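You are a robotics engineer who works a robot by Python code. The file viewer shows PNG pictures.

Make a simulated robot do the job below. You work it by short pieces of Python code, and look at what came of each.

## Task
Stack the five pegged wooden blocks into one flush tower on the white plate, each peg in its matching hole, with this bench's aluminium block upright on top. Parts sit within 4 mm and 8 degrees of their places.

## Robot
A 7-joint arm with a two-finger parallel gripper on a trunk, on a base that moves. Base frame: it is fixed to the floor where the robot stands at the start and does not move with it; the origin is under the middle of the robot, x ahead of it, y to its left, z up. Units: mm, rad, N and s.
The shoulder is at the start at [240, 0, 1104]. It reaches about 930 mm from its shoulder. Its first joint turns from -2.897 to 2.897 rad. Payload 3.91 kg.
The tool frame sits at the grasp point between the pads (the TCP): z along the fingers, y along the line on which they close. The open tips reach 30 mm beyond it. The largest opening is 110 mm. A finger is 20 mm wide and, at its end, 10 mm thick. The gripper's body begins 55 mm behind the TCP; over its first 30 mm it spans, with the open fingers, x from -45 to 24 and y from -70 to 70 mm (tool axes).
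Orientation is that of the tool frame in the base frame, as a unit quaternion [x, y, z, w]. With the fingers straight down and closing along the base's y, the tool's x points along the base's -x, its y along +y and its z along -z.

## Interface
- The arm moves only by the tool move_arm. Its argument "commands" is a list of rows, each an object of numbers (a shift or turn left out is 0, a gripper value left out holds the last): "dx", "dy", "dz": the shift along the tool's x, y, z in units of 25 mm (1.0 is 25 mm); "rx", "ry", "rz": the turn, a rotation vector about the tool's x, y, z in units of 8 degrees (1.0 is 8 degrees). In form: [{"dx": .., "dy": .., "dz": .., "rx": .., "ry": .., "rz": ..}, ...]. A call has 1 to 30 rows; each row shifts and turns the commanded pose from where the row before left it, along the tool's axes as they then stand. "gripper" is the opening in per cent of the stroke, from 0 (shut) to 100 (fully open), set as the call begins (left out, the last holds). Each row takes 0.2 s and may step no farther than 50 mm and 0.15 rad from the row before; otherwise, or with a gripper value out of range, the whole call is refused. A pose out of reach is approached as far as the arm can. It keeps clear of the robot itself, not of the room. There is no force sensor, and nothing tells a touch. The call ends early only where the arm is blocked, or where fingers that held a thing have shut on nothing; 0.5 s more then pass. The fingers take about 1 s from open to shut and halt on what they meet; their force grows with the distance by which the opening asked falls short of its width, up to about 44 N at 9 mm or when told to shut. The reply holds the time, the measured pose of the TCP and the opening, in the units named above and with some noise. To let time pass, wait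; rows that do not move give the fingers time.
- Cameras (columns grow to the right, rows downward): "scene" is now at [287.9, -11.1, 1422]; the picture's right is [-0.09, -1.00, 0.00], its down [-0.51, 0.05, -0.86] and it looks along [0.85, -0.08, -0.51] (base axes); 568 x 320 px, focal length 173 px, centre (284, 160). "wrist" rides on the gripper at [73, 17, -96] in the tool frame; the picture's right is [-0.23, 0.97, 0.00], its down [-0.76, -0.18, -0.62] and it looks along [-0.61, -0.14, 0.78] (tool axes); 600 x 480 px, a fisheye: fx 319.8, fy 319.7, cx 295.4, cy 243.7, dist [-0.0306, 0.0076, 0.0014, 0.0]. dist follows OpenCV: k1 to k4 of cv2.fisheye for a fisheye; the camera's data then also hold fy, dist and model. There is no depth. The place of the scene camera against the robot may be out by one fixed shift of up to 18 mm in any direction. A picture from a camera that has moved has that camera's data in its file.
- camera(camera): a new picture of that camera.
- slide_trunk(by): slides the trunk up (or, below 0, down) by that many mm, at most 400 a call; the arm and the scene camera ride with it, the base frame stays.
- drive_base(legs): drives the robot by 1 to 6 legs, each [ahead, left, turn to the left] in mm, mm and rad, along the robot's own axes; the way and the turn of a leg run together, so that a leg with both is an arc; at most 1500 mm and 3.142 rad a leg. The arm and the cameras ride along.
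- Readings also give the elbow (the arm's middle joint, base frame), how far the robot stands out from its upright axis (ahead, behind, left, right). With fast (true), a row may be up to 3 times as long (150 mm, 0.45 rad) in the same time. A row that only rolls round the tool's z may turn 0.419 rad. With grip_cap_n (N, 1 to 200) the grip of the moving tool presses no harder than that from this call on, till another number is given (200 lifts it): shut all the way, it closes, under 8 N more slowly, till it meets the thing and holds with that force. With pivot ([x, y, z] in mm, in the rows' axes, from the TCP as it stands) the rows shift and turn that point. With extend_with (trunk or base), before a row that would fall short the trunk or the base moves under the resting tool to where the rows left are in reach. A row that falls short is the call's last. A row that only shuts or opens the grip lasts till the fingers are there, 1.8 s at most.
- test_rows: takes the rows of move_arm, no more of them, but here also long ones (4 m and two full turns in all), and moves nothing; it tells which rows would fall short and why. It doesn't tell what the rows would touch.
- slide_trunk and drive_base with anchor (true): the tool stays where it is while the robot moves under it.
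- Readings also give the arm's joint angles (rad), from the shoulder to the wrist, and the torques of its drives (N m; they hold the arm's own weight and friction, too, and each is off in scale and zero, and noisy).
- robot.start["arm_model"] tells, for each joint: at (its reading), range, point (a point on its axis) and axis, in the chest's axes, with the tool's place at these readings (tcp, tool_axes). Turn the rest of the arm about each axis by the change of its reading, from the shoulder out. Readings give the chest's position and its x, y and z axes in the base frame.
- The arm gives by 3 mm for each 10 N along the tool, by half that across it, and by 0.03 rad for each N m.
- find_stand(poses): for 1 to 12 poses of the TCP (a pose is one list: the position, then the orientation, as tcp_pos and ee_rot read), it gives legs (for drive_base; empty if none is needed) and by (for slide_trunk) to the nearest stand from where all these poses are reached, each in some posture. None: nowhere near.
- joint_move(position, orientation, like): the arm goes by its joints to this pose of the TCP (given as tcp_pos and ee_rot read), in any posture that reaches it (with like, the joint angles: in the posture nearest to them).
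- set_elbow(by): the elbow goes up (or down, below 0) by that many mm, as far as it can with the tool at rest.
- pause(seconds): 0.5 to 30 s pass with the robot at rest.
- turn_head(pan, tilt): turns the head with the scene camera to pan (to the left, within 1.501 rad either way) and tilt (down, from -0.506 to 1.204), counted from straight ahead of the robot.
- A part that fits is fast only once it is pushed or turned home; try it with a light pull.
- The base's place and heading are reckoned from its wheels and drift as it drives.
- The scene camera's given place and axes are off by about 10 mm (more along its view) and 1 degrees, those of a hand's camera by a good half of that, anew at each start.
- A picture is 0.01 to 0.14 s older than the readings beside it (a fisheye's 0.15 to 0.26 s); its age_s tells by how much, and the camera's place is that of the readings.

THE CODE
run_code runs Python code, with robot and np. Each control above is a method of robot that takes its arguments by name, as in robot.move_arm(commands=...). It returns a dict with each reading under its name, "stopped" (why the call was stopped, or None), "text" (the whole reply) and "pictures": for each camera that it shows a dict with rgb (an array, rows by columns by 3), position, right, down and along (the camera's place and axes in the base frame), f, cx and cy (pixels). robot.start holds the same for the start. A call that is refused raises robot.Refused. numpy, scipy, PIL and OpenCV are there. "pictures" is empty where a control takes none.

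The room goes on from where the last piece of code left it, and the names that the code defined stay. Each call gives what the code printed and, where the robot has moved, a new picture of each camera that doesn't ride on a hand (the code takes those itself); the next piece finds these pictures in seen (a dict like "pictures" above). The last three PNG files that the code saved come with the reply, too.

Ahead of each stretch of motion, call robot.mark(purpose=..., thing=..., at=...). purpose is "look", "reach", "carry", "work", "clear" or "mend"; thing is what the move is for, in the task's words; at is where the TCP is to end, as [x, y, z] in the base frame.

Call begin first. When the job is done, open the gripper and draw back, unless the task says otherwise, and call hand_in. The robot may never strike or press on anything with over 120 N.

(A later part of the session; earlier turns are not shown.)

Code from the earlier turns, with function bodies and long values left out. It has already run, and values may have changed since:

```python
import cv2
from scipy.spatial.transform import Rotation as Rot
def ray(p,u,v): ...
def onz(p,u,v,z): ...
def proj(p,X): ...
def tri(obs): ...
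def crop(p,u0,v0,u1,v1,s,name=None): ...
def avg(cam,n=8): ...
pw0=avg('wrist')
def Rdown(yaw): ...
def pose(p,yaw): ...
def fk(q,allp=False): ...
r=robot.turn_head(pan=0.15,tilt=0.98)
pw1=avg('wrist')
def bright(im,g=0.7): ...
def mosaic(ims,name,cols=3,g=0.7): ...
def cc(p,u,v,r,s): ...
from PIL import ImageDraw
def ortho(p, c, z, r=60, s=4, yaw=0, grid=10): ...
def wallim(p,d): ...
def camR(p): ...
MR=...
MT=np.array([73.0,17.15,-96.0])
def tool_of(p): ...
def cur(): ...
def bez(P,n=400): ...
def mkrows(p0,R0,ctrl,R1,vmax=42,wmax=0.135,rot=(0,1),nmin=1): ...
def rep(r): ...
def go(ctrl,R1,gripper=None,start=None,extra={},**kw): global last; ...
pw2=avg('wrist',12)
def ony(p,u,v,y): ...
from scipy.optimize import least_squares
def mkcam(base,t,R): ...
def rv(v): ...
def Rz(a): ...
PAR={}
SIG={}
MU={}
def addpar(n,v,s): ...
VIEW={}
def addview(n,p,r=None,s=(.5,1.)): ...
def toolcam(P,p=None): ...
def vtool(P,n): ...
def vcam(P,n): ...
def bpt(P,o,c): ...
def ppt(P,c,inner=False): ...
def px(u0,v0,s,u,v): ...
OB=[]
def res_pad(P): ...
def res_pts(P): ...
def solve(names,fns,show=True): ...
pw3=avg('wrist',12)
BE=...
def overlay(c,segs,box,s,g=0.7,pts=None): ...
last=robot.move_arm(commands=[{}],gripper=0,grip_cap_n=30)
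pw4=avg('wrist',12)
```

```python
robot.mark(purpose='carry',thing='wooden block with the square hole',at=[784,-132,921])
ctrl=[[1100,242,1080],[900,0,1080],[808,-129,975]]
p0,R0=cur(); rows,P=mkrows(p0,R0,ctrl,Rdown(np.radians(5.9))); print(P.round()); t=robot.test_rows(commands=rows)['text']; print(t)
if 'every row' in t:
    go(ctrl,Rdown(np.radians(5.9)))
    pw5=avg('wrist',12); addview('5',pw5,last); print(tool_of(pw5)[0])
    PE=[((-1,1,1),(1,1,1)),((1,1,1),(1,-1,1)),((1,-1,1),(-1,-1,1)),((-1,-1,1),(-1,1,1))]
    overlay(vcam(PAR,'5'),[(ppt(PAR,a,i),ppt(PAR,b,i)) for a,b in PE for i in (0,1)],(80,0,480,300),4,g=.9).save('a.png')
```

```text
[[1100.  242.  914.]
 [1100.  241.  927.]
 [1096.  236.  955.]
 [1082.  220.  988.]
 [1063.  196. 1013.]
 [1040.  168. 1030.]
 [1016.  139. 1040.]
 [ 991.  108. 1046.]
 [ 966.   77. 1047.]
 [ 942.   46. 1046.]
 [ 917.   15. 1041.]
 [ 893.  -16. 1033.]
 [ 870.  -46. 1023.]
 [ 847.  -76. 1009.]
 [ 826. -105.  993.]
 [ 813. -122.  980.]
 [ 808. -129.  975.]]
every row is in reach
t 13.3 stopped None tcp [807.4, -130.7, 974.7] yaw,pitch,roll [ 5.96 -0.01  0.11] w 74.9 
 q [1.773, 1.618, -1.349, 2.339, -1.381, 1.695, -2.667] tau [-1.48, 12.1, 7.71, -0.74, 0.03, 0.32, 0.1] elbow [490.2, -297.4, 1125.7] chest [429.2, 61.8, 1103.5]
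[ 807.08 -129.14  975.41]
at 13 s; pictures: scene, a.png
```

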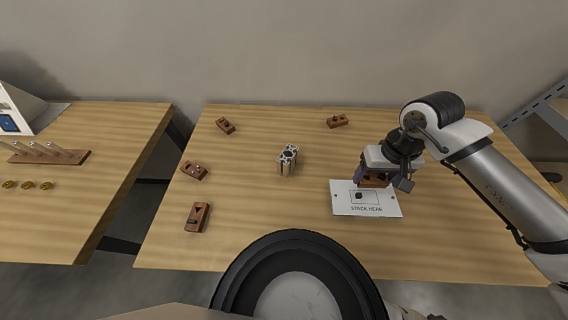

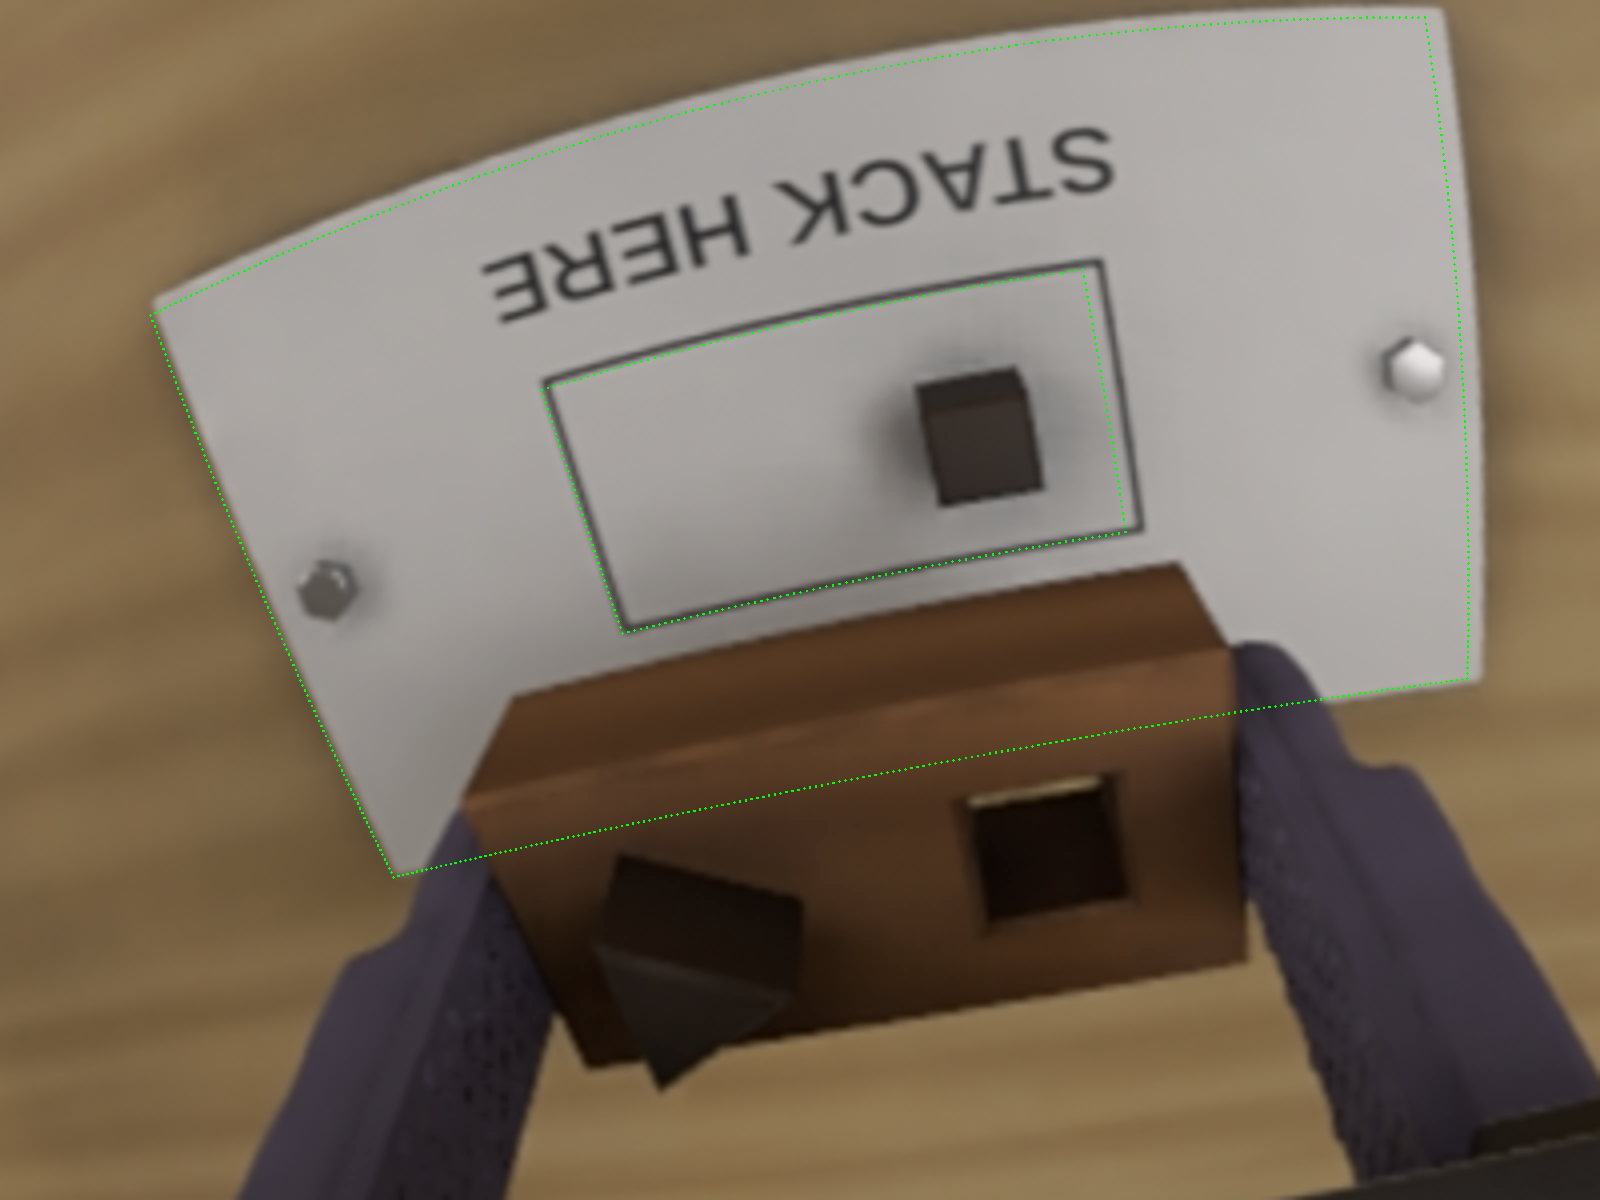

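```python
LEVEL={}   # object name -> level in the tower (0 = on plate); absent = on bench
def frame(P,o,v):
    if o[0]=='h':   # held: 6 dof in the tool frame
        t,R=vtool(P,v); h=P[o]
        Rl=rv(np.radians([h[3],h[4],0]))@np.diag([-1,1,-1.])@Rz(np.radians(h[5]))
        return t+R@h[:3],R@Rl
    z=P['zt'][0]+((P['pdim'][2]+LEVEL[o]*P['dim'][2]) if o in LEVEL else 0)
    return np.array([P[o][0],P[o][1],z]),Rz(np.radians(P[o][2]))
def box(P,o,part=''):
    if o=='P':
        d=P['pdim']
        if part=='peg': g=P['ppeg']; return np.array([g[0]-g[2]/2,g[1]-g[2]/2,d[2]]),np.array([g[0]+g[2]/2,g[1]+g[2]/2,d[2]+g[3]])
        e=d[3:5] if part=='line' else d[:2]
        return np.array([-e[0]/2,-e[1]/2,0]),np.array([e[0]/2,e[1]/2,d[2]])
    d=P['ldim'] if 'L' in o else P['dim']
    return np.array([-d[0]/2,-d[1]/2,0]),np.array([d[0]/2,d[1]/2,d[2]])
addpar('ppeg',[19,0,15,15],[3,1,3,5]); addpar('ldim',[76,38,65],[5,5,15])
def hit(o,X,t,R,lo,hi):
    a=(o-t)@R; d=(X-o)@R; d=np.where(abs(d)<1e-9,1e-9,d); t1=(lo-a)/d; t2=(hi-a)/d
    tn=np.minimum(t1,t2).max(1); tf=np.maximum(t1,t2).min(1); return (tn<tf)&(tn<0.999)&(tf>0)
BODY=np.zeros((480,600),np.uint8); cv2.fillPoly(BODY,[np.array([(55,480),(55,380),(80,317),(160,323),(300,310),(465,280),(503,264),(540,255),(575,330),(600,480)])],1)
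yy,xx=np.mgrid[:480,:600]; BODY[np.hypot(xx-295.4,yy-243.7)>342]=1
EDG={}
def measure(v,objs,width,srch=3.,thr=4,occ=(),P=None):
    P=P or PAR; c=vcam(P,v); o0=np.array(c['position']); img=VIEW[v]['p']['rgb'].astype(np.float32); out=[]
    cid=mkcam(c,np.zeros(3),np.eye(3)); tt,Rt=vtool(P,v); w=width/2
    OC=[('f',tt,Rt,np.array([-11,w-1,-60]),np.array([11,w+12,31.5])),('f',tt,Rt,np.array([-11,-w-12,-60]),np.array([11,-w+1,31.5])),
        ('f',tt,Rt,np.array([-11,w-1,-60]),np.array([11,w+18,2])),('f',tt,Rt,np.array([-11,-w-18,-60]),np.array([11,-w+1,2]))]
    for o in list(objs)+list(occ):
        t,R=frame(P,o,v)
        if o=='P': lo,hi=box(P,o,'peg'); OC.append(('Ppeg',t,R,lo-1.5,hi+1.5))
        else:
            lo,hi=box(P,o); m=np.array([1.2,1.2,0]) if o[0]=='h' else np.array([-.6,-.6,0]); OC.append((o,t,R,lo-m,hi+m))
            if 'L' not in o and not any(LEVEL.get(k,-9)==LEVEL.get(o,-5)+1 for k in list(objs)+list(occ)):
                e=(-37,18) if 'B' in o else (-30,13)
                OC.append(('peg',t,R,np.array([e[0],-e[1],hi[2]]),np.array([-6,e[1],hi[2]+17])))
    for o in objs:
        t,R=frame(P,o,v); cl=(o0-t)@R
        for part in (['','line']+([] if LEVEL.keys()&set(list(objs)+list(occ)) else ['peg']) if o=='P' else ['']):
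            lo,hi=box(P,o,part); LH=np.stack([lo,hi])
            for ax in range(3):
                j,k=[i for i in range(3) if i!=ax]
                for sj in (0,1):
                    for sk in (0,1):
                        vj=(cl[j]-LH[sj,j])*(2*sj-1); vk=(cl[k]-LH[sk,k])*(2*sk-1); top=(k==2 and sk==1)
                        if (o=='P' and part!='peg' or 'L' in o) and not top: continue
                        if vj<=0 and vk<=0: continue
                        crease=vj>0 and vk>0 and part!='line'
                        if crease and not (top and part!='peg'): continue
                        ia=np.zeros(3,int); ia[j]=sj; ia[k]=sk; ib=ia.copy(); ib[ax]=1
                        a=R@LH[ia,[0,1,2]]+t; b=R@LH[ib,[0,1,2]]+t
                        if part!='line':   # skip edges of faces seen nearly edge-on
                            bad=False
                            for f,vf,g in ((j,vj,k),(k,vk,j)):
                                if vf>0:
                                    i2=ia.copy(); i2[g]=1-i2[g]; a2=R@LH[i2,[0,1,2]]+t; nn=np.cross(a-o0,b-o0); nn/=np.linalg.norm(nn)
                                    if abs(nn@(a2-o0))/np.linalg.norm(a2-o0)*320<(4 if crease else 0): bad=True
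                            if bad: continue
                        lp=np.linalg.norm(proj(c,a)-proj(c,b))
                        if lp<9: continue
                        s=np.linspace(3/lp,1-3/lp,int(min(40,max(3,lp/2.5)))); X=a+(b-a)*s[:,None]
                        uv=proj(c,X); tg=proj(c,X+(b-a)*1e-3)-uv; tg/=np.linalg.norm(tg,axis=1)[:,None]; nm=tg[:,::-1]*[1,-1]
                        ok=(uv[:,0]>5)&(uv[:,0]<594)&(uv[:,1]>4)&(uv[:,1]<474)
                        ok[ok]&=BODY[uv[ok,1].astype(int),uv[ok,0].astype(int)]==0
                        for nme,t_,R_,l_,h_ in OC:
                            if nme==o+part: continue
                            mm=np.array([2,2,0]) if (o=='P' and nme in LEVEL and part=='') else 0
                            ok&=~hit(o0,X,t_,R_,l_-mm,h_+mm)
                        pts=[]; ds=np.arange(-srch-1,srch+1.01,.125)
                        for q,n_,g_ in zip(uv[ok],nm[ok],tg[ok]):
                            S=(q+ds[None,:,None]*n_+np.array([-1,0,1.])[:,None,None]*g_).astype(np.float32)
                            pr=cv2.remap(img,S[...,0],S[...,1],cv2.INTER_CUBIC).mean(0)
                            if part=='line': g=pr.mean(1); sc=(g[:-16]+g[16:])/2-g[8:-8]
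                            else: sc=np.linalg.norm(pr[14:-2]-pr[2:-14],axis=1)
                            i=int(np.argmax(sc))
                            if 0<i<len(sc)-1 and sc[i]>thr: pts.append(q+n_*ds[8+i])
                        if len(pts)>=2:
                            pts=np.array(pts); sg=(1.0 if crease and o!='P' and 'L' not in o else .2)*np.sqrt(1+len(pts)/3)
                            out.append(dict(o=o,part=part,ia=ia,ib=ib,pts=pts,rays=np.array([ray(cid,*q) for q in pts]),sg=sg))
    EDG[v]=out; return out
def res_view(P,v,raw=False):
    c=vcam(P,v); o0=c['position']; Rc=np.stack([c['right'],c['down'],c['along']],1); F={}; Bx={}; r=[]
    for e in EDG[v]:
        o=e['o']
        if o not in F: t,R=frame(P,o,v); F[o]=(Rc.T@(t-o0),Rc.T@R)
        if (o,e['part']) not in Bx: Bx[o,e['part']]=np.stack(box(P,o,e['part']))
        t,R=F[o]; LH=Bx[o,e['part']]; a=R@LH[e['ia'],[0,1,2]]+t; b=R@LH[e['ib'],[0,1,2]]+t
        n=np.array([a[1]*b[2]-a[2]*b[1],a[2]*b[0]-a[0]*b[2],a[0]*b[1]-a[1]*b[0]]); x=e['rays']@n*(320/np.sqrt(n@n)); r.append(x if raw else x/e['sg'])
    return r if raw else np.concatenate(r)
def RV(v): return lambda P:res_view(P,v)
def show(v,bx,s,g=.8,allb=()):
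    segs=[]
    for e in EDG.get(v,[]):
        t,R=frame(PAR,e['o'],v); LH=np.stack(box(PAR,e['o'],e['part'])); segs.append((R@LH[e['ia'],[0,1,2]]+t,R@LH[e['ib'],[0,1,2]]+t))
    for o in allb:
        t,R=frame(PAR,o,v); hi=box(PAR,o)[1]; segs+=[(R@(hi*a)+t,R@(hi*b)+t,(0,255,255)) for a,b in BE]
    return overlay(vcam(PAR,v),segs,bx,s,g,np.concatenate([e['pts'] for e in EDG[v]]) if EDG.get(v) else None)
addpar('hD',[-.5,0,36,0,0,90],[3,.3,3,1,1,2]); addpar('D4',PAR['D'],5)
for c,uv in [((-1,1,1),(150,300)),((1,1,1),(1443,9)),((1,-1,1),(1483,681)),((-1,-1,1),(395,877))]: OB.append(('5','P',c,px(80,0,4,*uv)))
for c,uv in [((-1,1,1),(545,382)),((1,1,1),(1100,261)),((1,-1,1),(1141,528)),((-1,-1,1),(627,630))]: OB.append(('5','Pi',c,px(80,0,4,*uv)))
solve(['cam','zt','dim','pad','pdim','A','B','C','D','E','P','v0','v1','v2','v5'],[res_pad,res_pts],show=['cam','zt','dim','pdim','P','v5'])
SPEC={'0':(['A','B','P'],110),'1':(['B','C','E','P'],110),'2':(['C','D'],110),'3':(['D'],97),'5':(['P','hD'],75)}
import time; t0=time.time()
for sr in (4,2):
    for v,(o,w) in SPEC.items(): measure(v,o,w,srch=sr if v in '35' else 1.5)
    solve(['cam','zt','dim','pad','pdim','ppeg','A','B','C','D','E','P','hD','v0','v1','v2','v3','v5'],[res_pad]+[RV(v) for v in SPEC],show=sr==2)
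print(time.time()-t0)
show('5',(170,50,420,290),5).save('a.png'); show('3',(170,120,420,290),5).save('b.png')
```

```text
cam [-2.41 -1.41  3.18  7.75 -5.37 -6.68] +- [0.2  0.25 0.45 1.43 1.85 1.63]
zt [878.84] +- [1.14]
dim [75.55 37.32 22.59] +- [0.44 0.31 0.44]
pdim [190.65 109.57   9.67  78.81  41.11] +- [0.85 0.58 1.3  0.46 0.37]
P [ 783.38 -130.3    95.7 ] +- [0.55 0.53 0.13]
v5 [ 0.43 -0.1  -0.33 -0.11 -0.12  0.27] +- [0.42 0.44 0.45 0.98 0.99 0.96]
rms [0.32, 0.54]
cam [-2.29 -1.2   3.44  8.66 -7.27 -5.57] +- [0.16 0.19 0.41 0.95 1.19 1.33]
zt [878.98] +- [0.64]
dim [75.63 37.73 23.09] +- [0.19 0.12 0.14]
pad [ 9.4  29.99] +- [0.1 0.3]
pdim [189.56 109.73  10.21  78.63  41.02] +- [0.56 0.31 0.84 0.24 0.14]
ppeg [17.93 -0.23 14.4  14.21] +- [0.09 0.08 0.11 0.32]
A [661.28 329.6    3.39] +- [0.59 0.74 0.54]
B [801.37 403.9   71.77] +- [0.53 0.73 0.26]
C [1008.93  367.52   53.25] +- [0.47 0.55 0.16]
D [1099.77  242.1    99.19] +- [0.46 0.35 0.12]
E [1090.36  -63.03  -62.93] +- [0.73 0.45 0.43]
P [ 783.63 -130.28   95.63] +- [0.44 0.47 0.09]
hD [-0.72 -0.32 35.83  0.27  0.28 89.52] +- [0.23 0.11 0.5  0.28 0.35 0.16]
v0 [ 3.73  2.47  0.19 -0.35  0.01  0.91] +- [0.83 0.89 0.42 0.83 0.93 1.59]
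v1 [-0.54  0.26  0.47  0.42  0.16 -0.37] +- [0.36 0.4  0.31 0.78 0.91 0.81]
v2 [ 0.28  0.35 -0.35  0.27 -0.12 -0.02] +- [0.35 0.34 0.34 0.95 0.98 0.94]
v3 [-0.48 -0.57 -0.05 -0.14  0.22  0.28] +- [0.36 0.35 0.35 0.97 0.99 0.96]
v5 [ 0.63 -0.11 -0.26 -0.4  -0.46 -0.21] +- [0.38 0.42 0.4  0.88 0.95 0.89]
rms [0.42, 0.49, 0.56, 0.62, 0.51, 0.28]
3.3819901943206787
at 13 s; pictures: a.png, b.png
```

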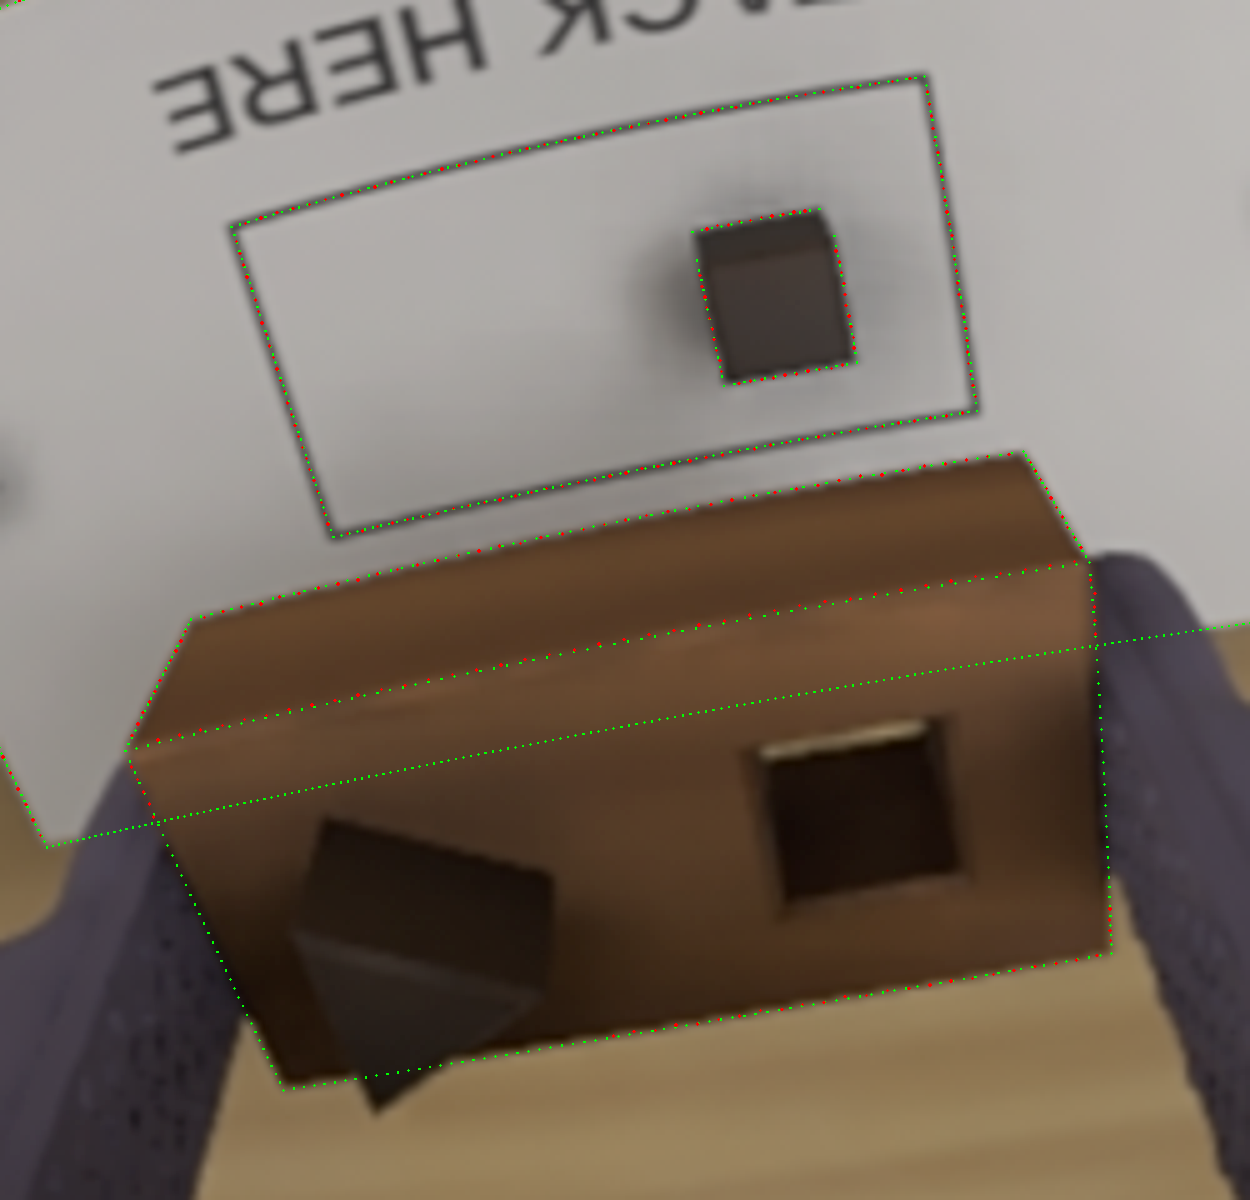

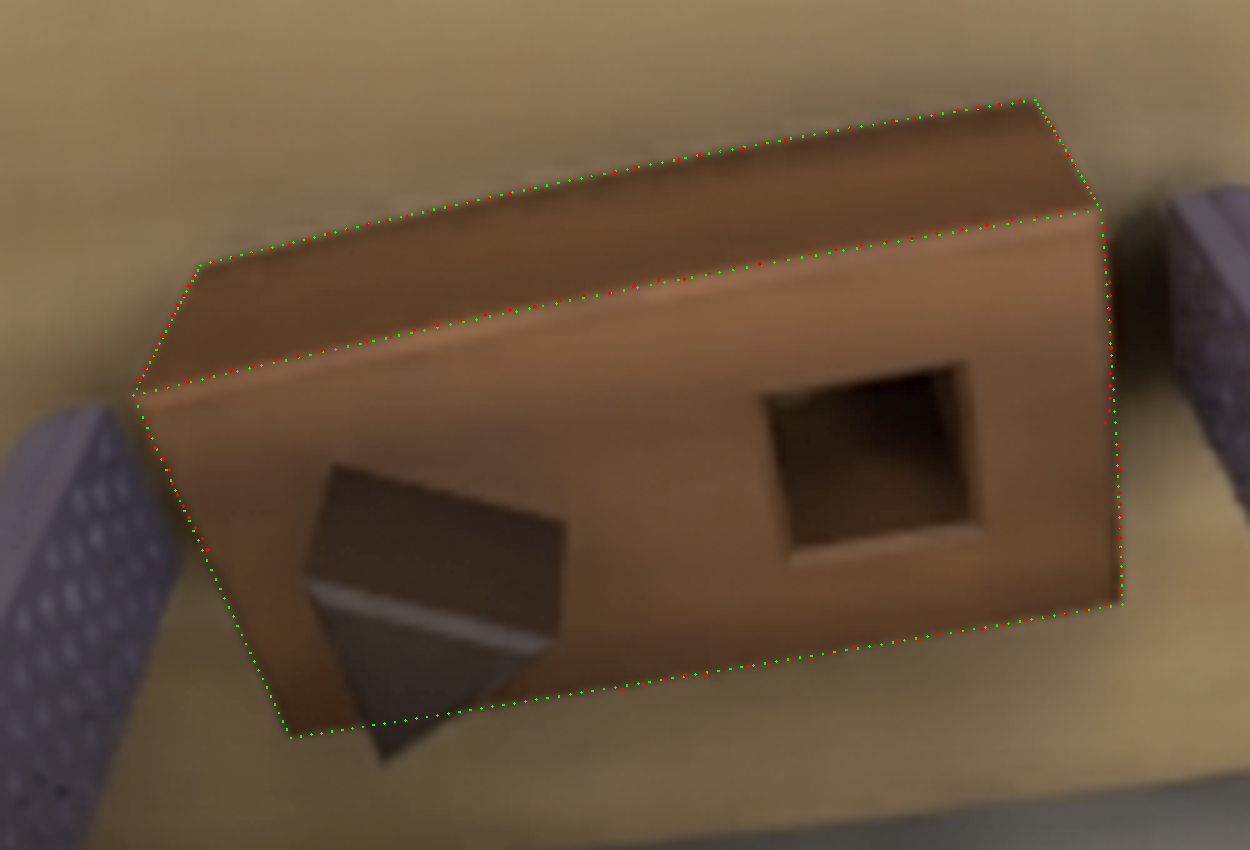

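```python
def local(v,o,uv,z):
    c=vcam(PAR,v); t,R=frame(PAR,o,v); a=(c['position']-t)@R; d=ray(c,*uv)@R; return (a+d*(z-a[2])/d[2])[:2]
print('hole',[local('3','D',px(170,120,5,*q),23.1) for q in [(757,395),(970,358),(986,538),(787,568)]])
print('peg',[local('3','D',px(170,120,5,*q),23.1) for q in [(331,463),(568,521)]])
def yawof(R): return np.degrees(np.arctan2(R[1,0],R[0,0]))
def tool_for(h,xyz,yaw):
    H=PAR[h]; R=Rdown(np.radians(yaw-H[5])); return np.array(xyz)-R.apply(H[:3]),R
def vis(v): t,R=vtool(PAR,v); return t,Rot.from_matrix(R)
def rel(v,h,o):
    t,R=frame(PAR,h,v); t2,R2=frame(PAR,o,v); Rp=Rz(np.radians(PAR['P'][2]-90))
    d=(t-t2)@Rp-[0,0,box(PAR,o)[1][2]]; dy=(yawof(R)-yawof(R2)+90)%180-90
    print('held vs',o,': ahead,left,gap',d,'yaw',round(dy,2),'tilt',np.degrees(R[:2,2])); return d,dy
NV=[5]
def snap():
    NV[0]+=1; v=str(NV[0]); addview(v,avg('wrist',12),last); return v
ZP=PAR['zt'][0]+PAR['pdim'][2]
T,R1=tool_for('hD',[*PAR['P'][:2],ZP+19.5],PAR['P'][2]); print(T)
go([T+[0,0,20],T],R1,start=vis('5'),nmin=4)
v=snap(); SPEC[v]=(['P','hD'],75)
for sr in (4,2):
    measure(v,*SPEC[v],srch=sr); solve(['v'+v],[RV(v)],show=sr==2)
rel(v,'hD','P')
def solveall(show=('cam','zt','dim','pdim','P')):
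    names=['cam','zt','dim','pad','pdim','ppeg','ldim']+sorted({o for s in SPEC.values() for o in s[0]})+['v'+v for v in SPEC]
    solve(names,[res_pad]+[RV(v) for v in SPEC],show=show)
solveall(show=['cam','zt','dim','pdim','P','hD','v'+v]); rel(v,'hD','P')
show(v,(120,50,470,290),4).save('a.png')
```

```text
hole [array([10.03,  7.94]), array([26.66,  8.05]), array([26.35, -9.29]), array([ 9.62, -8.99])]
peg [array([-24.09,   9.02]), array([-6.93, -0.6 ])]
[ 782.87 -130.04  944.51]
t 14.6 stopped None tcp [782.7, -129.6, 946.0] yaw,pitch,roll [ 6.07 -0.1  -0.23] w 74.9 
 q [1.85, 1.578, -1.417, 2.421, -1.457, 1.669, -2.674] tau [-1.45, 11.09, 7.08, -0.28, -0.13, 0.16, 0.02] elbow [462.5, -290.7, 1108.9] chest [429.2, 61.8, 1103.5]
v6 [-0.57 -0.01 -0.25 -0.28  0.07  0.32] +- [0.09 0.09 0.09 0.84 0.96 0.87]
rms [0.28]
held vs P : ahead,left,gap [-0.24  0.09 19.97] yaw 0.01 tilt [0.2  0.74]
cam [-2.27 -1.2   3.47  8.94 -7.44 -5.88] +- [0.16 0.18 0.41 0.84 1.13 1.26]
zt [879.05] +- [0.63]
dim [75.62 37.72 23.05] +- [0.19 0.12 0.13]
pdim [189.42 109.66  10.34  78.64  40.99] +- [0.49 0.27 0.75 0.21 0.13]
P [ 783.82 -130.29   95.64] +- [0.37 0.36 0.08]
hD [-0.72 -0.32 35.79  0.18  0.22 89.59] +- [0.22 0.11 0.49 0.21 0.27 0.13]
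v6 [-0.34  0.01 -0.13 -0.24  0.06  0.25] +- [0.32 0.33 0.33 0.87 0.97 0.9 ]
rms [0.41, 0.49, 0.56, 0.62, 0.51, 0.28, 0.27]
held vs P : ahead,left,gap [-0.22  0.11 19.92] yaw 0.07 tilt [0.15 0.64]
at 15 s; pictures: scene, a.png
```

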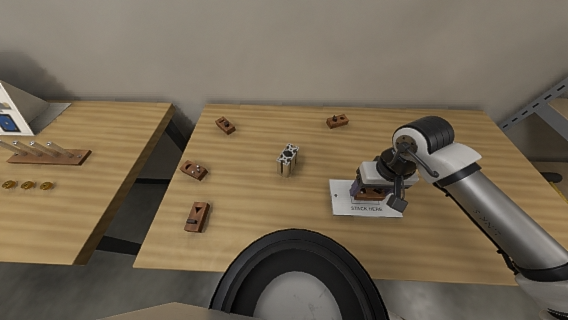

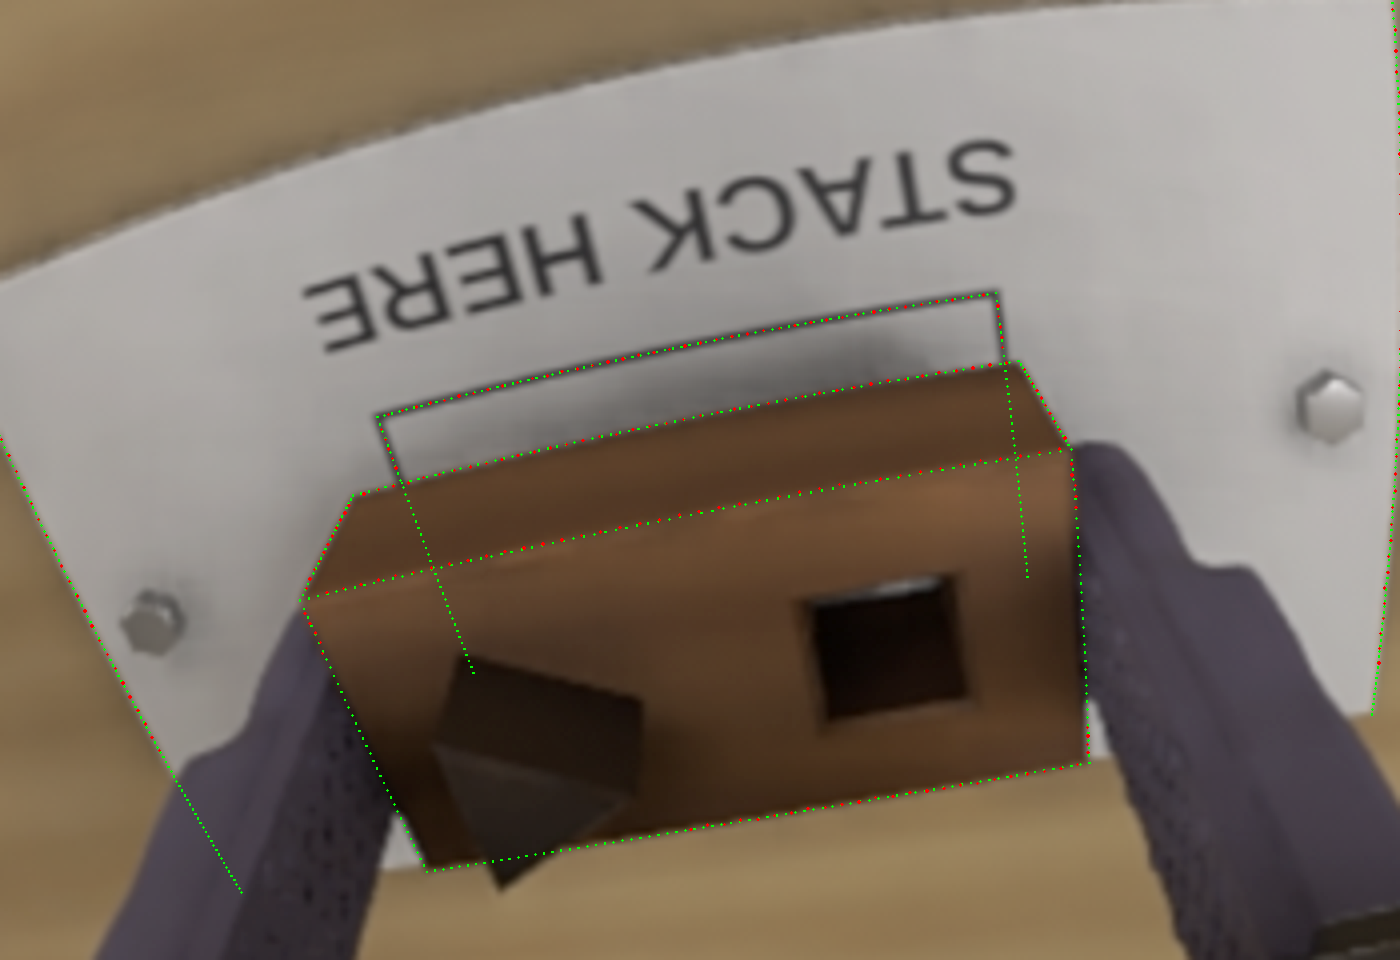

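```python
ZP=PAR['zt'][0]+PAR['pdim'][2]
T,R1=tool_for('hD',[*PAR['P'][:2],ZP-2.5],PAR['P'][2]); print(T)
go([T],R1,start=vis(v),nmin=6)
v=snap(); SPEC[v]=(['P','hD'],75)
for sr in (4,2):
    measure(v,*SPEC[v],srch=sr); solve(['v'+v],[RV(v)],show=sr==2)
rel(v,'hD','P')
show(v,(120,50,470,290),4).save('a.png')
```

```text
[ 783.08 -130.05  922.68]
t 16.0 stopped None tcp [782.6, -130.3, 926.9] yaw,pitch,roll [ 6.19 -0.11 -0.01] w 74.9 
 q [1.854, 1.553, -1.473, 2.424, -1.51, 1.648, -2.679] tau [-1.05, 9.74, 4.26, 0.1, -0.18, 0.32, -0.01] elbow [459.7, -291.5, 1102.1] chest [428.6, 62.0, 1103.8]
v7 [ 0.18 -0.22 -0.27 -0.08 -1.24  0.29] +- [0.07 0.11 0.08 0.93 0.85 0.84]
rms [0.43]
held vs P : ahead,left,gap [-0.22 -0.22  1.53] yaw 0.08 tilt [0.17 0.23]
at 16 s; pictures: scene, a.png
```

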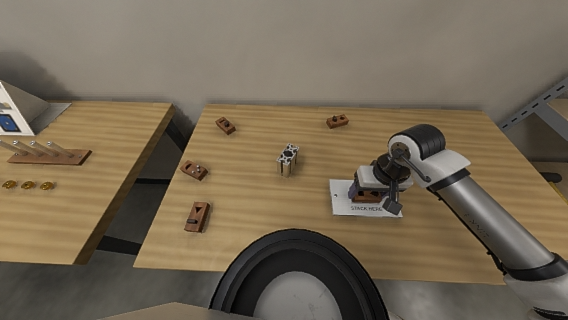

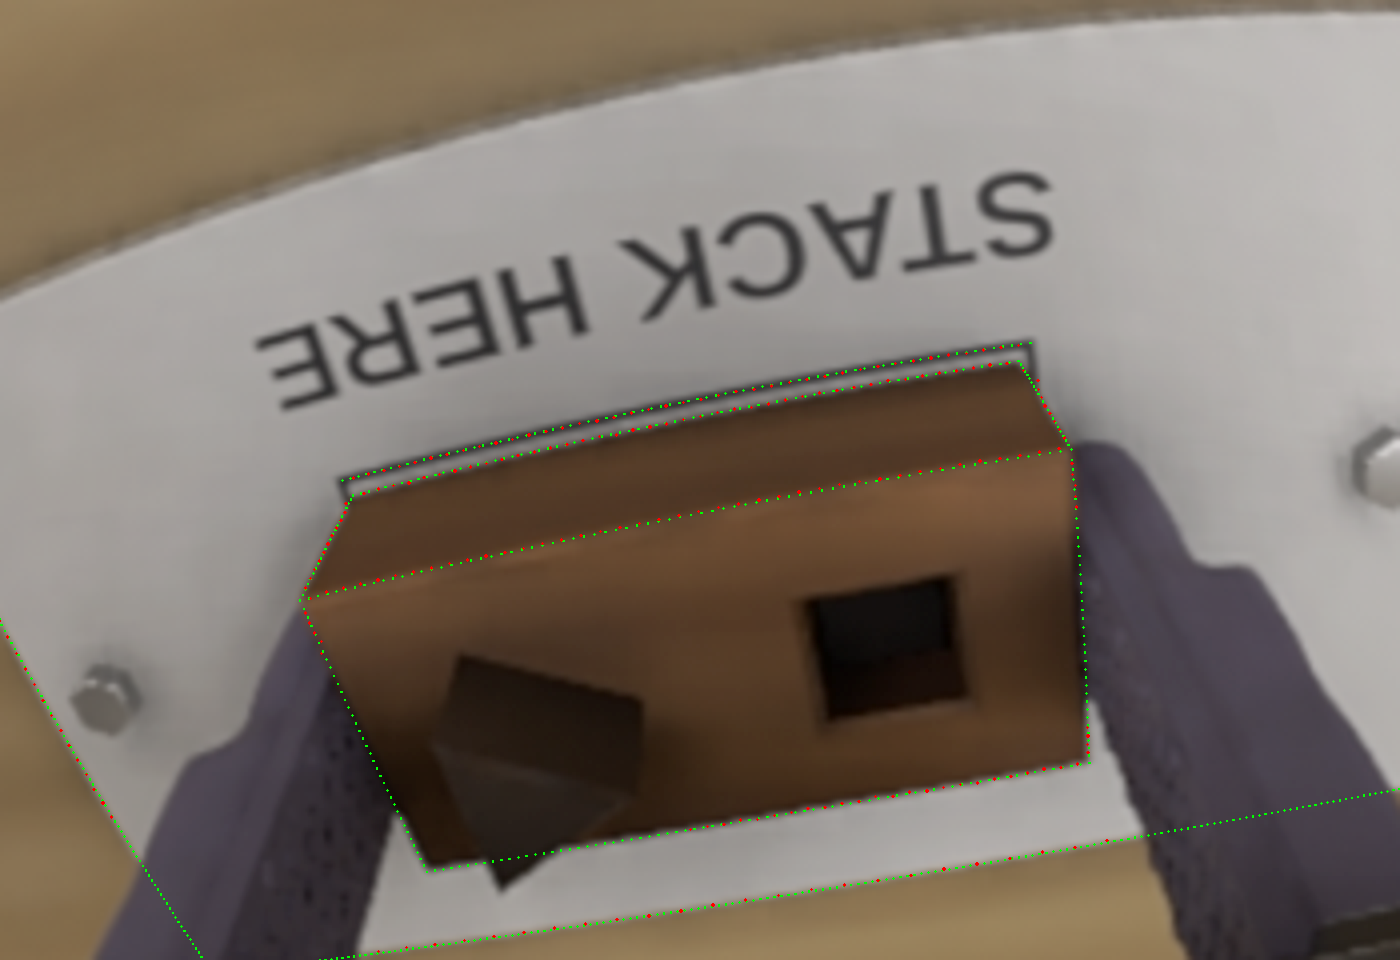

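```python
def prof(v,o,fn,ts,ss):
    c=vcam(PAR,v); t,R=frame(PAR,o,v); T_,S_=np.meshgrid(ts,ss,indexing='ij'); X=fn(T_,S_)@R.T+t; uv=proj(c,X).astype(np.float32)
    return cv2.remap(c['rgb'].astype(np.float32),uv[...,0],uv[...,1],cv2.INTER_CUBIC).mean(1)
zs=np.arange(-7,16,1.)
pr=prof('0','P',lambda Z,S:np.stack([S,0*S+PAR['pdim'][1]/2,Z],-1),zs,np.linspace(-80,80,100))
for z,p in zip(zs,pr): print(z,p.round(),round(p[0]-p[2],1))
print('peg top far edge',[ (z,local(v,'hD',px(120,50,4,885,654),z)) for z in (12,13,14,15,16)])
p=VIEW['5']['p']
mosaic([cc(p,203,186,18,14),cc(p,381,150,18,14),cc(p,385,235,18,14),cc(p,228,260,18,14),cc(p,122,78,18,14),cc(p,445,165,18,14)],'a.png')
```

```text
-7.0 [124. 101.  69.] 55.7
-6.0 [124. 102.  70.] 54.3
-5.0 [123. 102.  71.] 52.0
-4.0 [122. 102.  73.] 48.9
-3.0 [120. 101.  75.] 44.9
-2.0 [117. 100.  77.] 40.1
-1.0 [114.  99.  79.] 34.7
0.0 [111.  98.  81.] 29.3
1.0 [107.  97.  83.] 24.5
2.0 [105.  95.  84.] 20.4
3.0 [103.  95.  85.] 17.2
4.0 [101.  94.  86.] 15.0
5.0 [100.  93.  86.] 13.4
6.0 [101.  95.  89.] 12.3
7.0 [106. 100.  94.] 11.5
8.0 [116. 110. 105.] 10.8
9.0 [130. 125. 120.] 10.0
10.0 [148. 143. 139.] 9.3
11.0 [164. 160. 155.] 8.7
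12.0 [176. 172. 168.] 8.2
13.0 [183. 179. 175.] 7.8
14.0 [185. 181. 178.] 7.5
15.0 [185. 181. 178.] 7.3
peg top far edge [(12, array([17.68, -7.88])), (13, array([17.66, -7.19])), (14, array([17.64, -6.5 ])), (15, array([17.62, -5.82])), (16, array([17.6 , -5.13]))]
at 16 s; pictures: a.png
```

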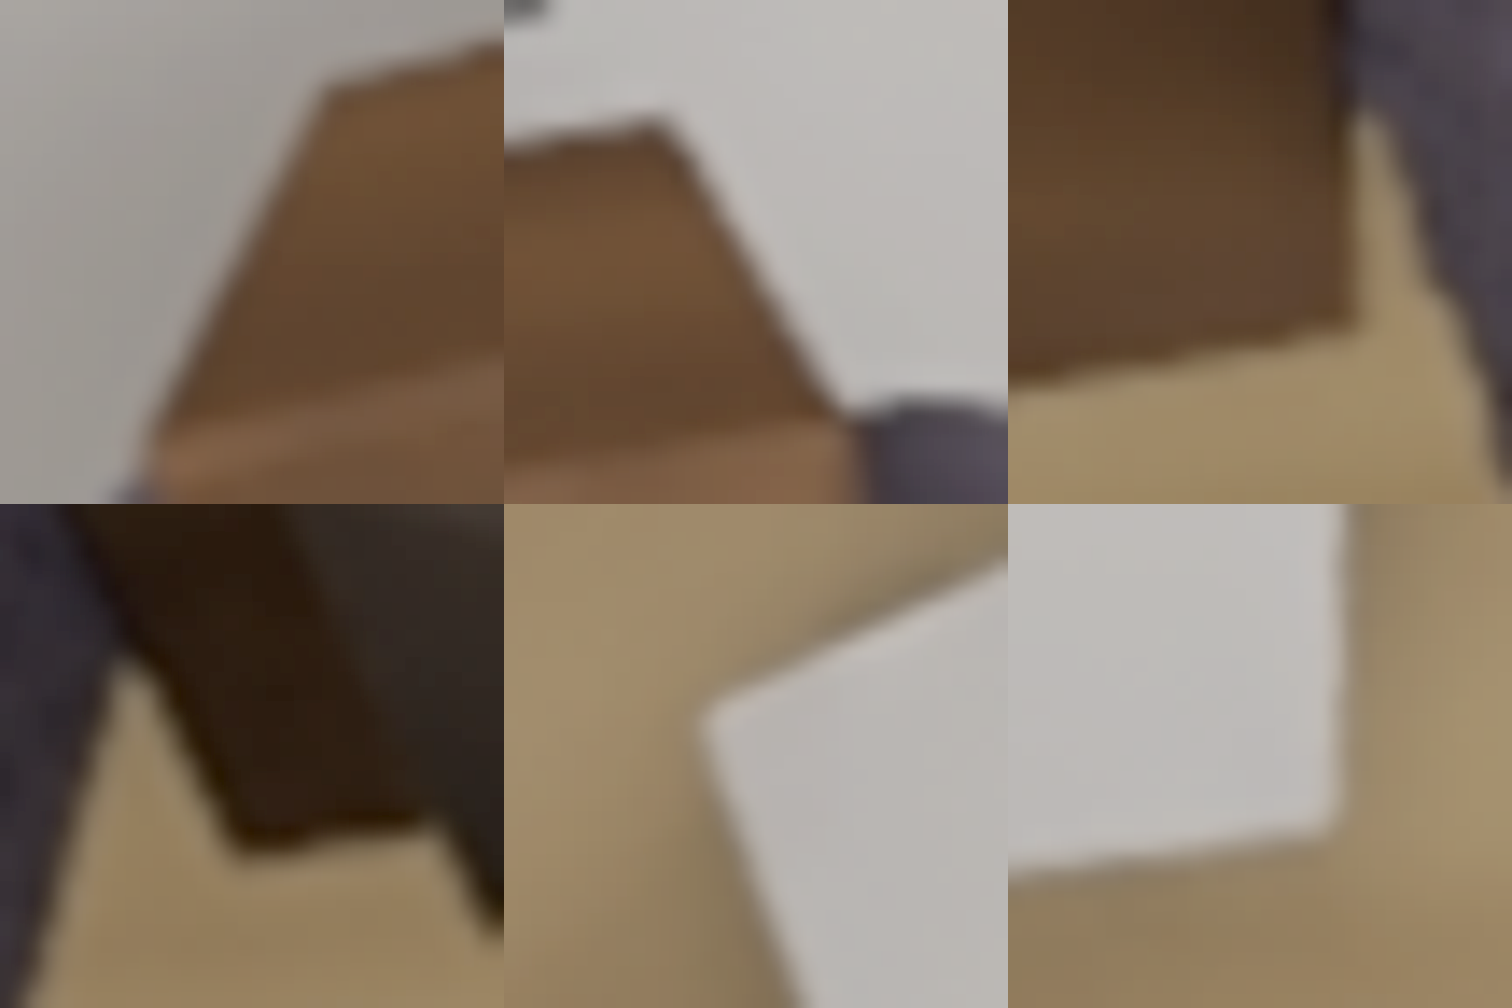

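```python
addpar('stk',[1.2,25.0],[.4,.7])
def frame(P,o,v):
    if o[0]=='h':
        t,R=vtool(P,v); h=P[o]
        Rl=rv(np.radians([h[3],h[4],0]))@np.diag([-1,1,-1.])@Rz(np.radians(h[5]))
        return t+R@h[:3],R@Rl
    z=P['zt'][0]+((P['pdim'][2]+P['stk'][0]+LEVEL[o]*P['stk'][1]) if o in LEVEL else 0)
    return np.array([P[o][0],P[o][1],z]),Rz(np.radians(P[o][2]))
def solveall(show=('cam','zt','dim','pdim','P')):
    names=['cam','zt','dim','pad','pdim','ppeg','ldim','stk']+sorted({o for s in SPEC.values() for o in s[0]})+['v'+v for v in SPEC]
    solve(names,[res_pad]+[RV(v) for v in SPEC],show=show)
CMD=(T.copy(),R1)
A=PAR['A']; RA=Rdown(np.radians(A[2]+90))
ctrl=[[T[0],T[1],1110],[880,30,1060],[800,300,1070],[A[0],A[1],1040],[A[0],A[1],965]]
rows,P=mkrows(*CMD,ctrl,RA,rot=(.1,.92)); print(P.round()); t=robot.test_rows(commands=rows)['text']; print(t)
if 'every row' in t:
    robot.mark(purpose='clear',thing='wooden block with the square hole',at=[783,-130,990])
    last=robot.move_arm(commands=[{}],gripper=88); rep(last)
    v=snap(); LEVEL['tD']=0; addpar('tD',PAR['P'],[2,2,3]); SPEC[v]=(['P','tD'],97)
    for sr in (4,2):
        measure(v,*SPEC[v],srch=sr); solve(['v'+v,'tD'],[RV(v)],show=sr==2)
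    robot.mark(purpose='reach',thing='wooden block with the triangular hole',at=[A[0],A[1],914])
    go(ctrl,RA,start=CMD,rot=(.1,.92)); CMD=(np.array(ctrl[-1]),RA)
    v=snap(); SPEC[v]=(['A'],97)
    show(v,(0,0,600,400),2,allb=['A','B']).save('a.png')
```

```text
[[ 783. -130.  923.]
 [ 783. -130.  935.]
 [ 785. -126.  964.]
 [ 791. -112. 1000.]
 [ 800.  -86. 1028.]
 [ 807.  -51. 1045.]
 [ 811.  -13. 1055.]
 [ 812.   27. 1060.]
 [ 810.   66. 1062.]
 [ 804.  105. 1062.]
 [ 795.  144. 1060.]
 [ 783.  181. 1057.]
 [ 767.  217. 1052.]
 [ 748.  251. 1045.]
 [ 725.  282. 1036.]
 [ 699.  308. 1021.]
 [ 673.  325.  997.]
 [ 662.  329.  974.]
 [ 661.  329.  965.]]
every row is in reach
t 17.0 stopped None tcp [783.0, -130.1, 921.7] yaw,pitch,roll [5.96 0.09 0.46] w 96.9 
 q [1.859, 1.548, -1.484, 2.423, -1.513, 1.642, -2.684] tau [-1.41, 10.83, 7.28, 0.02, 0.03, 0.18, 0.02] elbow [460.5, -292.7, 1099.3] chest [429.2, 61.7, 1103.4]
v8 [-0.39 -0.34  0.54 -1.37 -1.11  0.39] +- [0.07 0.07 0.05 0.76 0.83 0.85]
tD [ 783.78 -130.47   95.95] +- [0.06 0.07 0.11]
rms [0.55]
t 21.0 stopped None tcp [662.3, 329.2, 966.4] yaw,pitch,roll [92.92 -0.25  0.07] w 96.9 
 q [0.164, 1.847, -1.428, 2.463, -1.288, 1.44, -2.466] tau [-1.26, 10.03, 6.99, -1.54, -0.01, 0.19, 0.0] elbow [873.6, 38.7, 1211.1] chest [429.2, 61.8, 1103.5]
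at 21 s; pictures: scene, a.png
```

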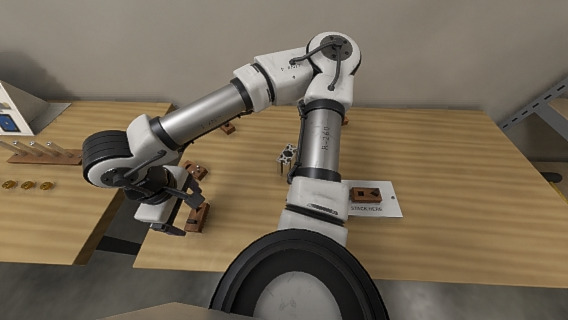

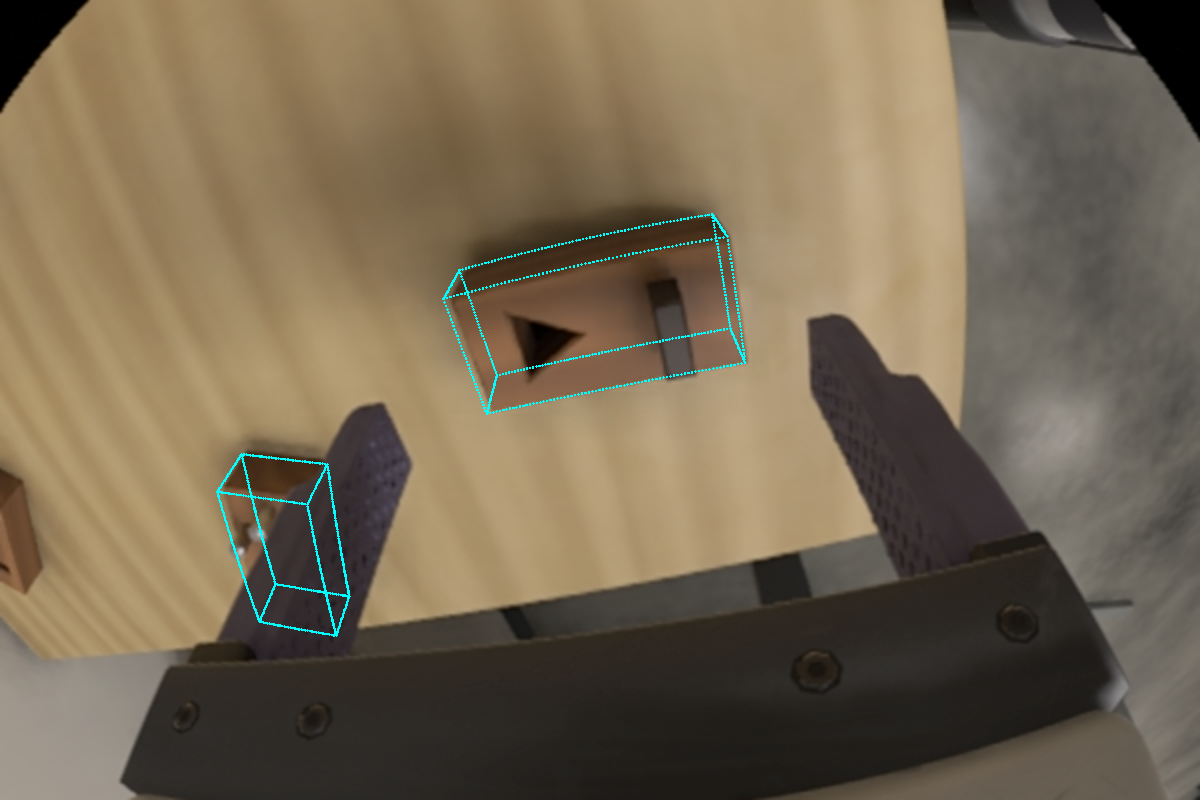

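```python
for sr in (5,2):
    measure(v,*SPEC[v],srch=sr); solve(['A','v'+v],[RV(v)],show=False)
solveall(show=['cam','zt','dim','pdim','stk','P','tD','A','v'+v])
show(v,(200,90,400,230),5).save('a.png')
A=PAR['A']; RA=Rdown(np.radians(A[2]+90)); T=np.array([A[0],A[1],914.5])
assert np.hypot(A[0]-661,A[1]-329.6)<5
go([T+[0,0,25],T],RA,start=CMD,nmin=4); CMD=(T,RA)
last=robot.move_arm(commands=[{}],gripper=0); rep(last)
v=snap(); addpar('hA',[0,0,35.8,0,0,-90],[3,.3,3,1,1,2]); SPEC[v]=(['hA'],75)
for sr in (5,2):
    measure(v,*SPEC[v],srch=sr); solve(['hA'],[RV(v)],show=sr==2)
show(v,(170,120,420,290),5).save('b.png')
```

```text
cam [-2.21 -1.13  3.42  9.98 -7.43 -6.23] +- [0.15 0.15 0.39 0.72 0.89 1.07]
zt [878.16] +- [0.57]
dim [75.84 37.78 23.  ] +- [0.15 0.1  0.1 ]
pdim [189.69 109.58  11.03  78.78  40.92] +- [0.37 0.22 0.52 0.16 0.11]
stk [ 1.47 25.  ] +- [0.28 0.7 ]
A [661.01 330.18   3.36] +- [0.37 0.44 0.16]
P [ 783.73 -130.29   95.64] +- [0.28 0.25 0.07]
tD [ 783.63 -130.44   95.99] +- [0.29 0.25 0.13]
v9 [ 0.52 -0.51  1.27 -0.32 -0.25  0.02] +- [0.37 0.39 0.29 0.99 0.99 0.99]
rms [0.52, 0.51, 0.56, 0.62, 0.52, 0.28, 0.26, 0.4, 0.47, 0.88]
t 22.2 stopped None tcp [662.8, 330.8, 917.0] yaw,pitch,roll [92.92 -0.33  0.15] w 96.9 
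 q [0.133, 1.798, -1.588, 2.482, -1.443, 1.377, -2.431] tau [-1.37, 11.08, 7.17, -0.36, 0.01, 0.23, 0.09] elbow [881.3, 49.9, 1182.4] chest [429.2, 61.8, 1103.5]
t 23.3 stopped None tcp [662.7, 330.8, 917.0] yaw,pitch,roll [92.92 -0.33  0.15] w 75.4 
 q [0.133, 1.798, -1.588, 2.482, -1.443, 1.377, -2.431] tau [-1.6, 10.7, 6.9, -0.7, -0.08, 0.24, 0.06] elbow [881.3, 49.9, 1182.4] chest [429.1, 61.8, 1103.5]
hA [  0.11  -0.4   36.95   0.12   0.91 -90.29] +- [0.08 0.07 0.11 0.27 0.31 0.14]
rms [1.06]
at 23 s; pictures: scene, a.png, b.png
```

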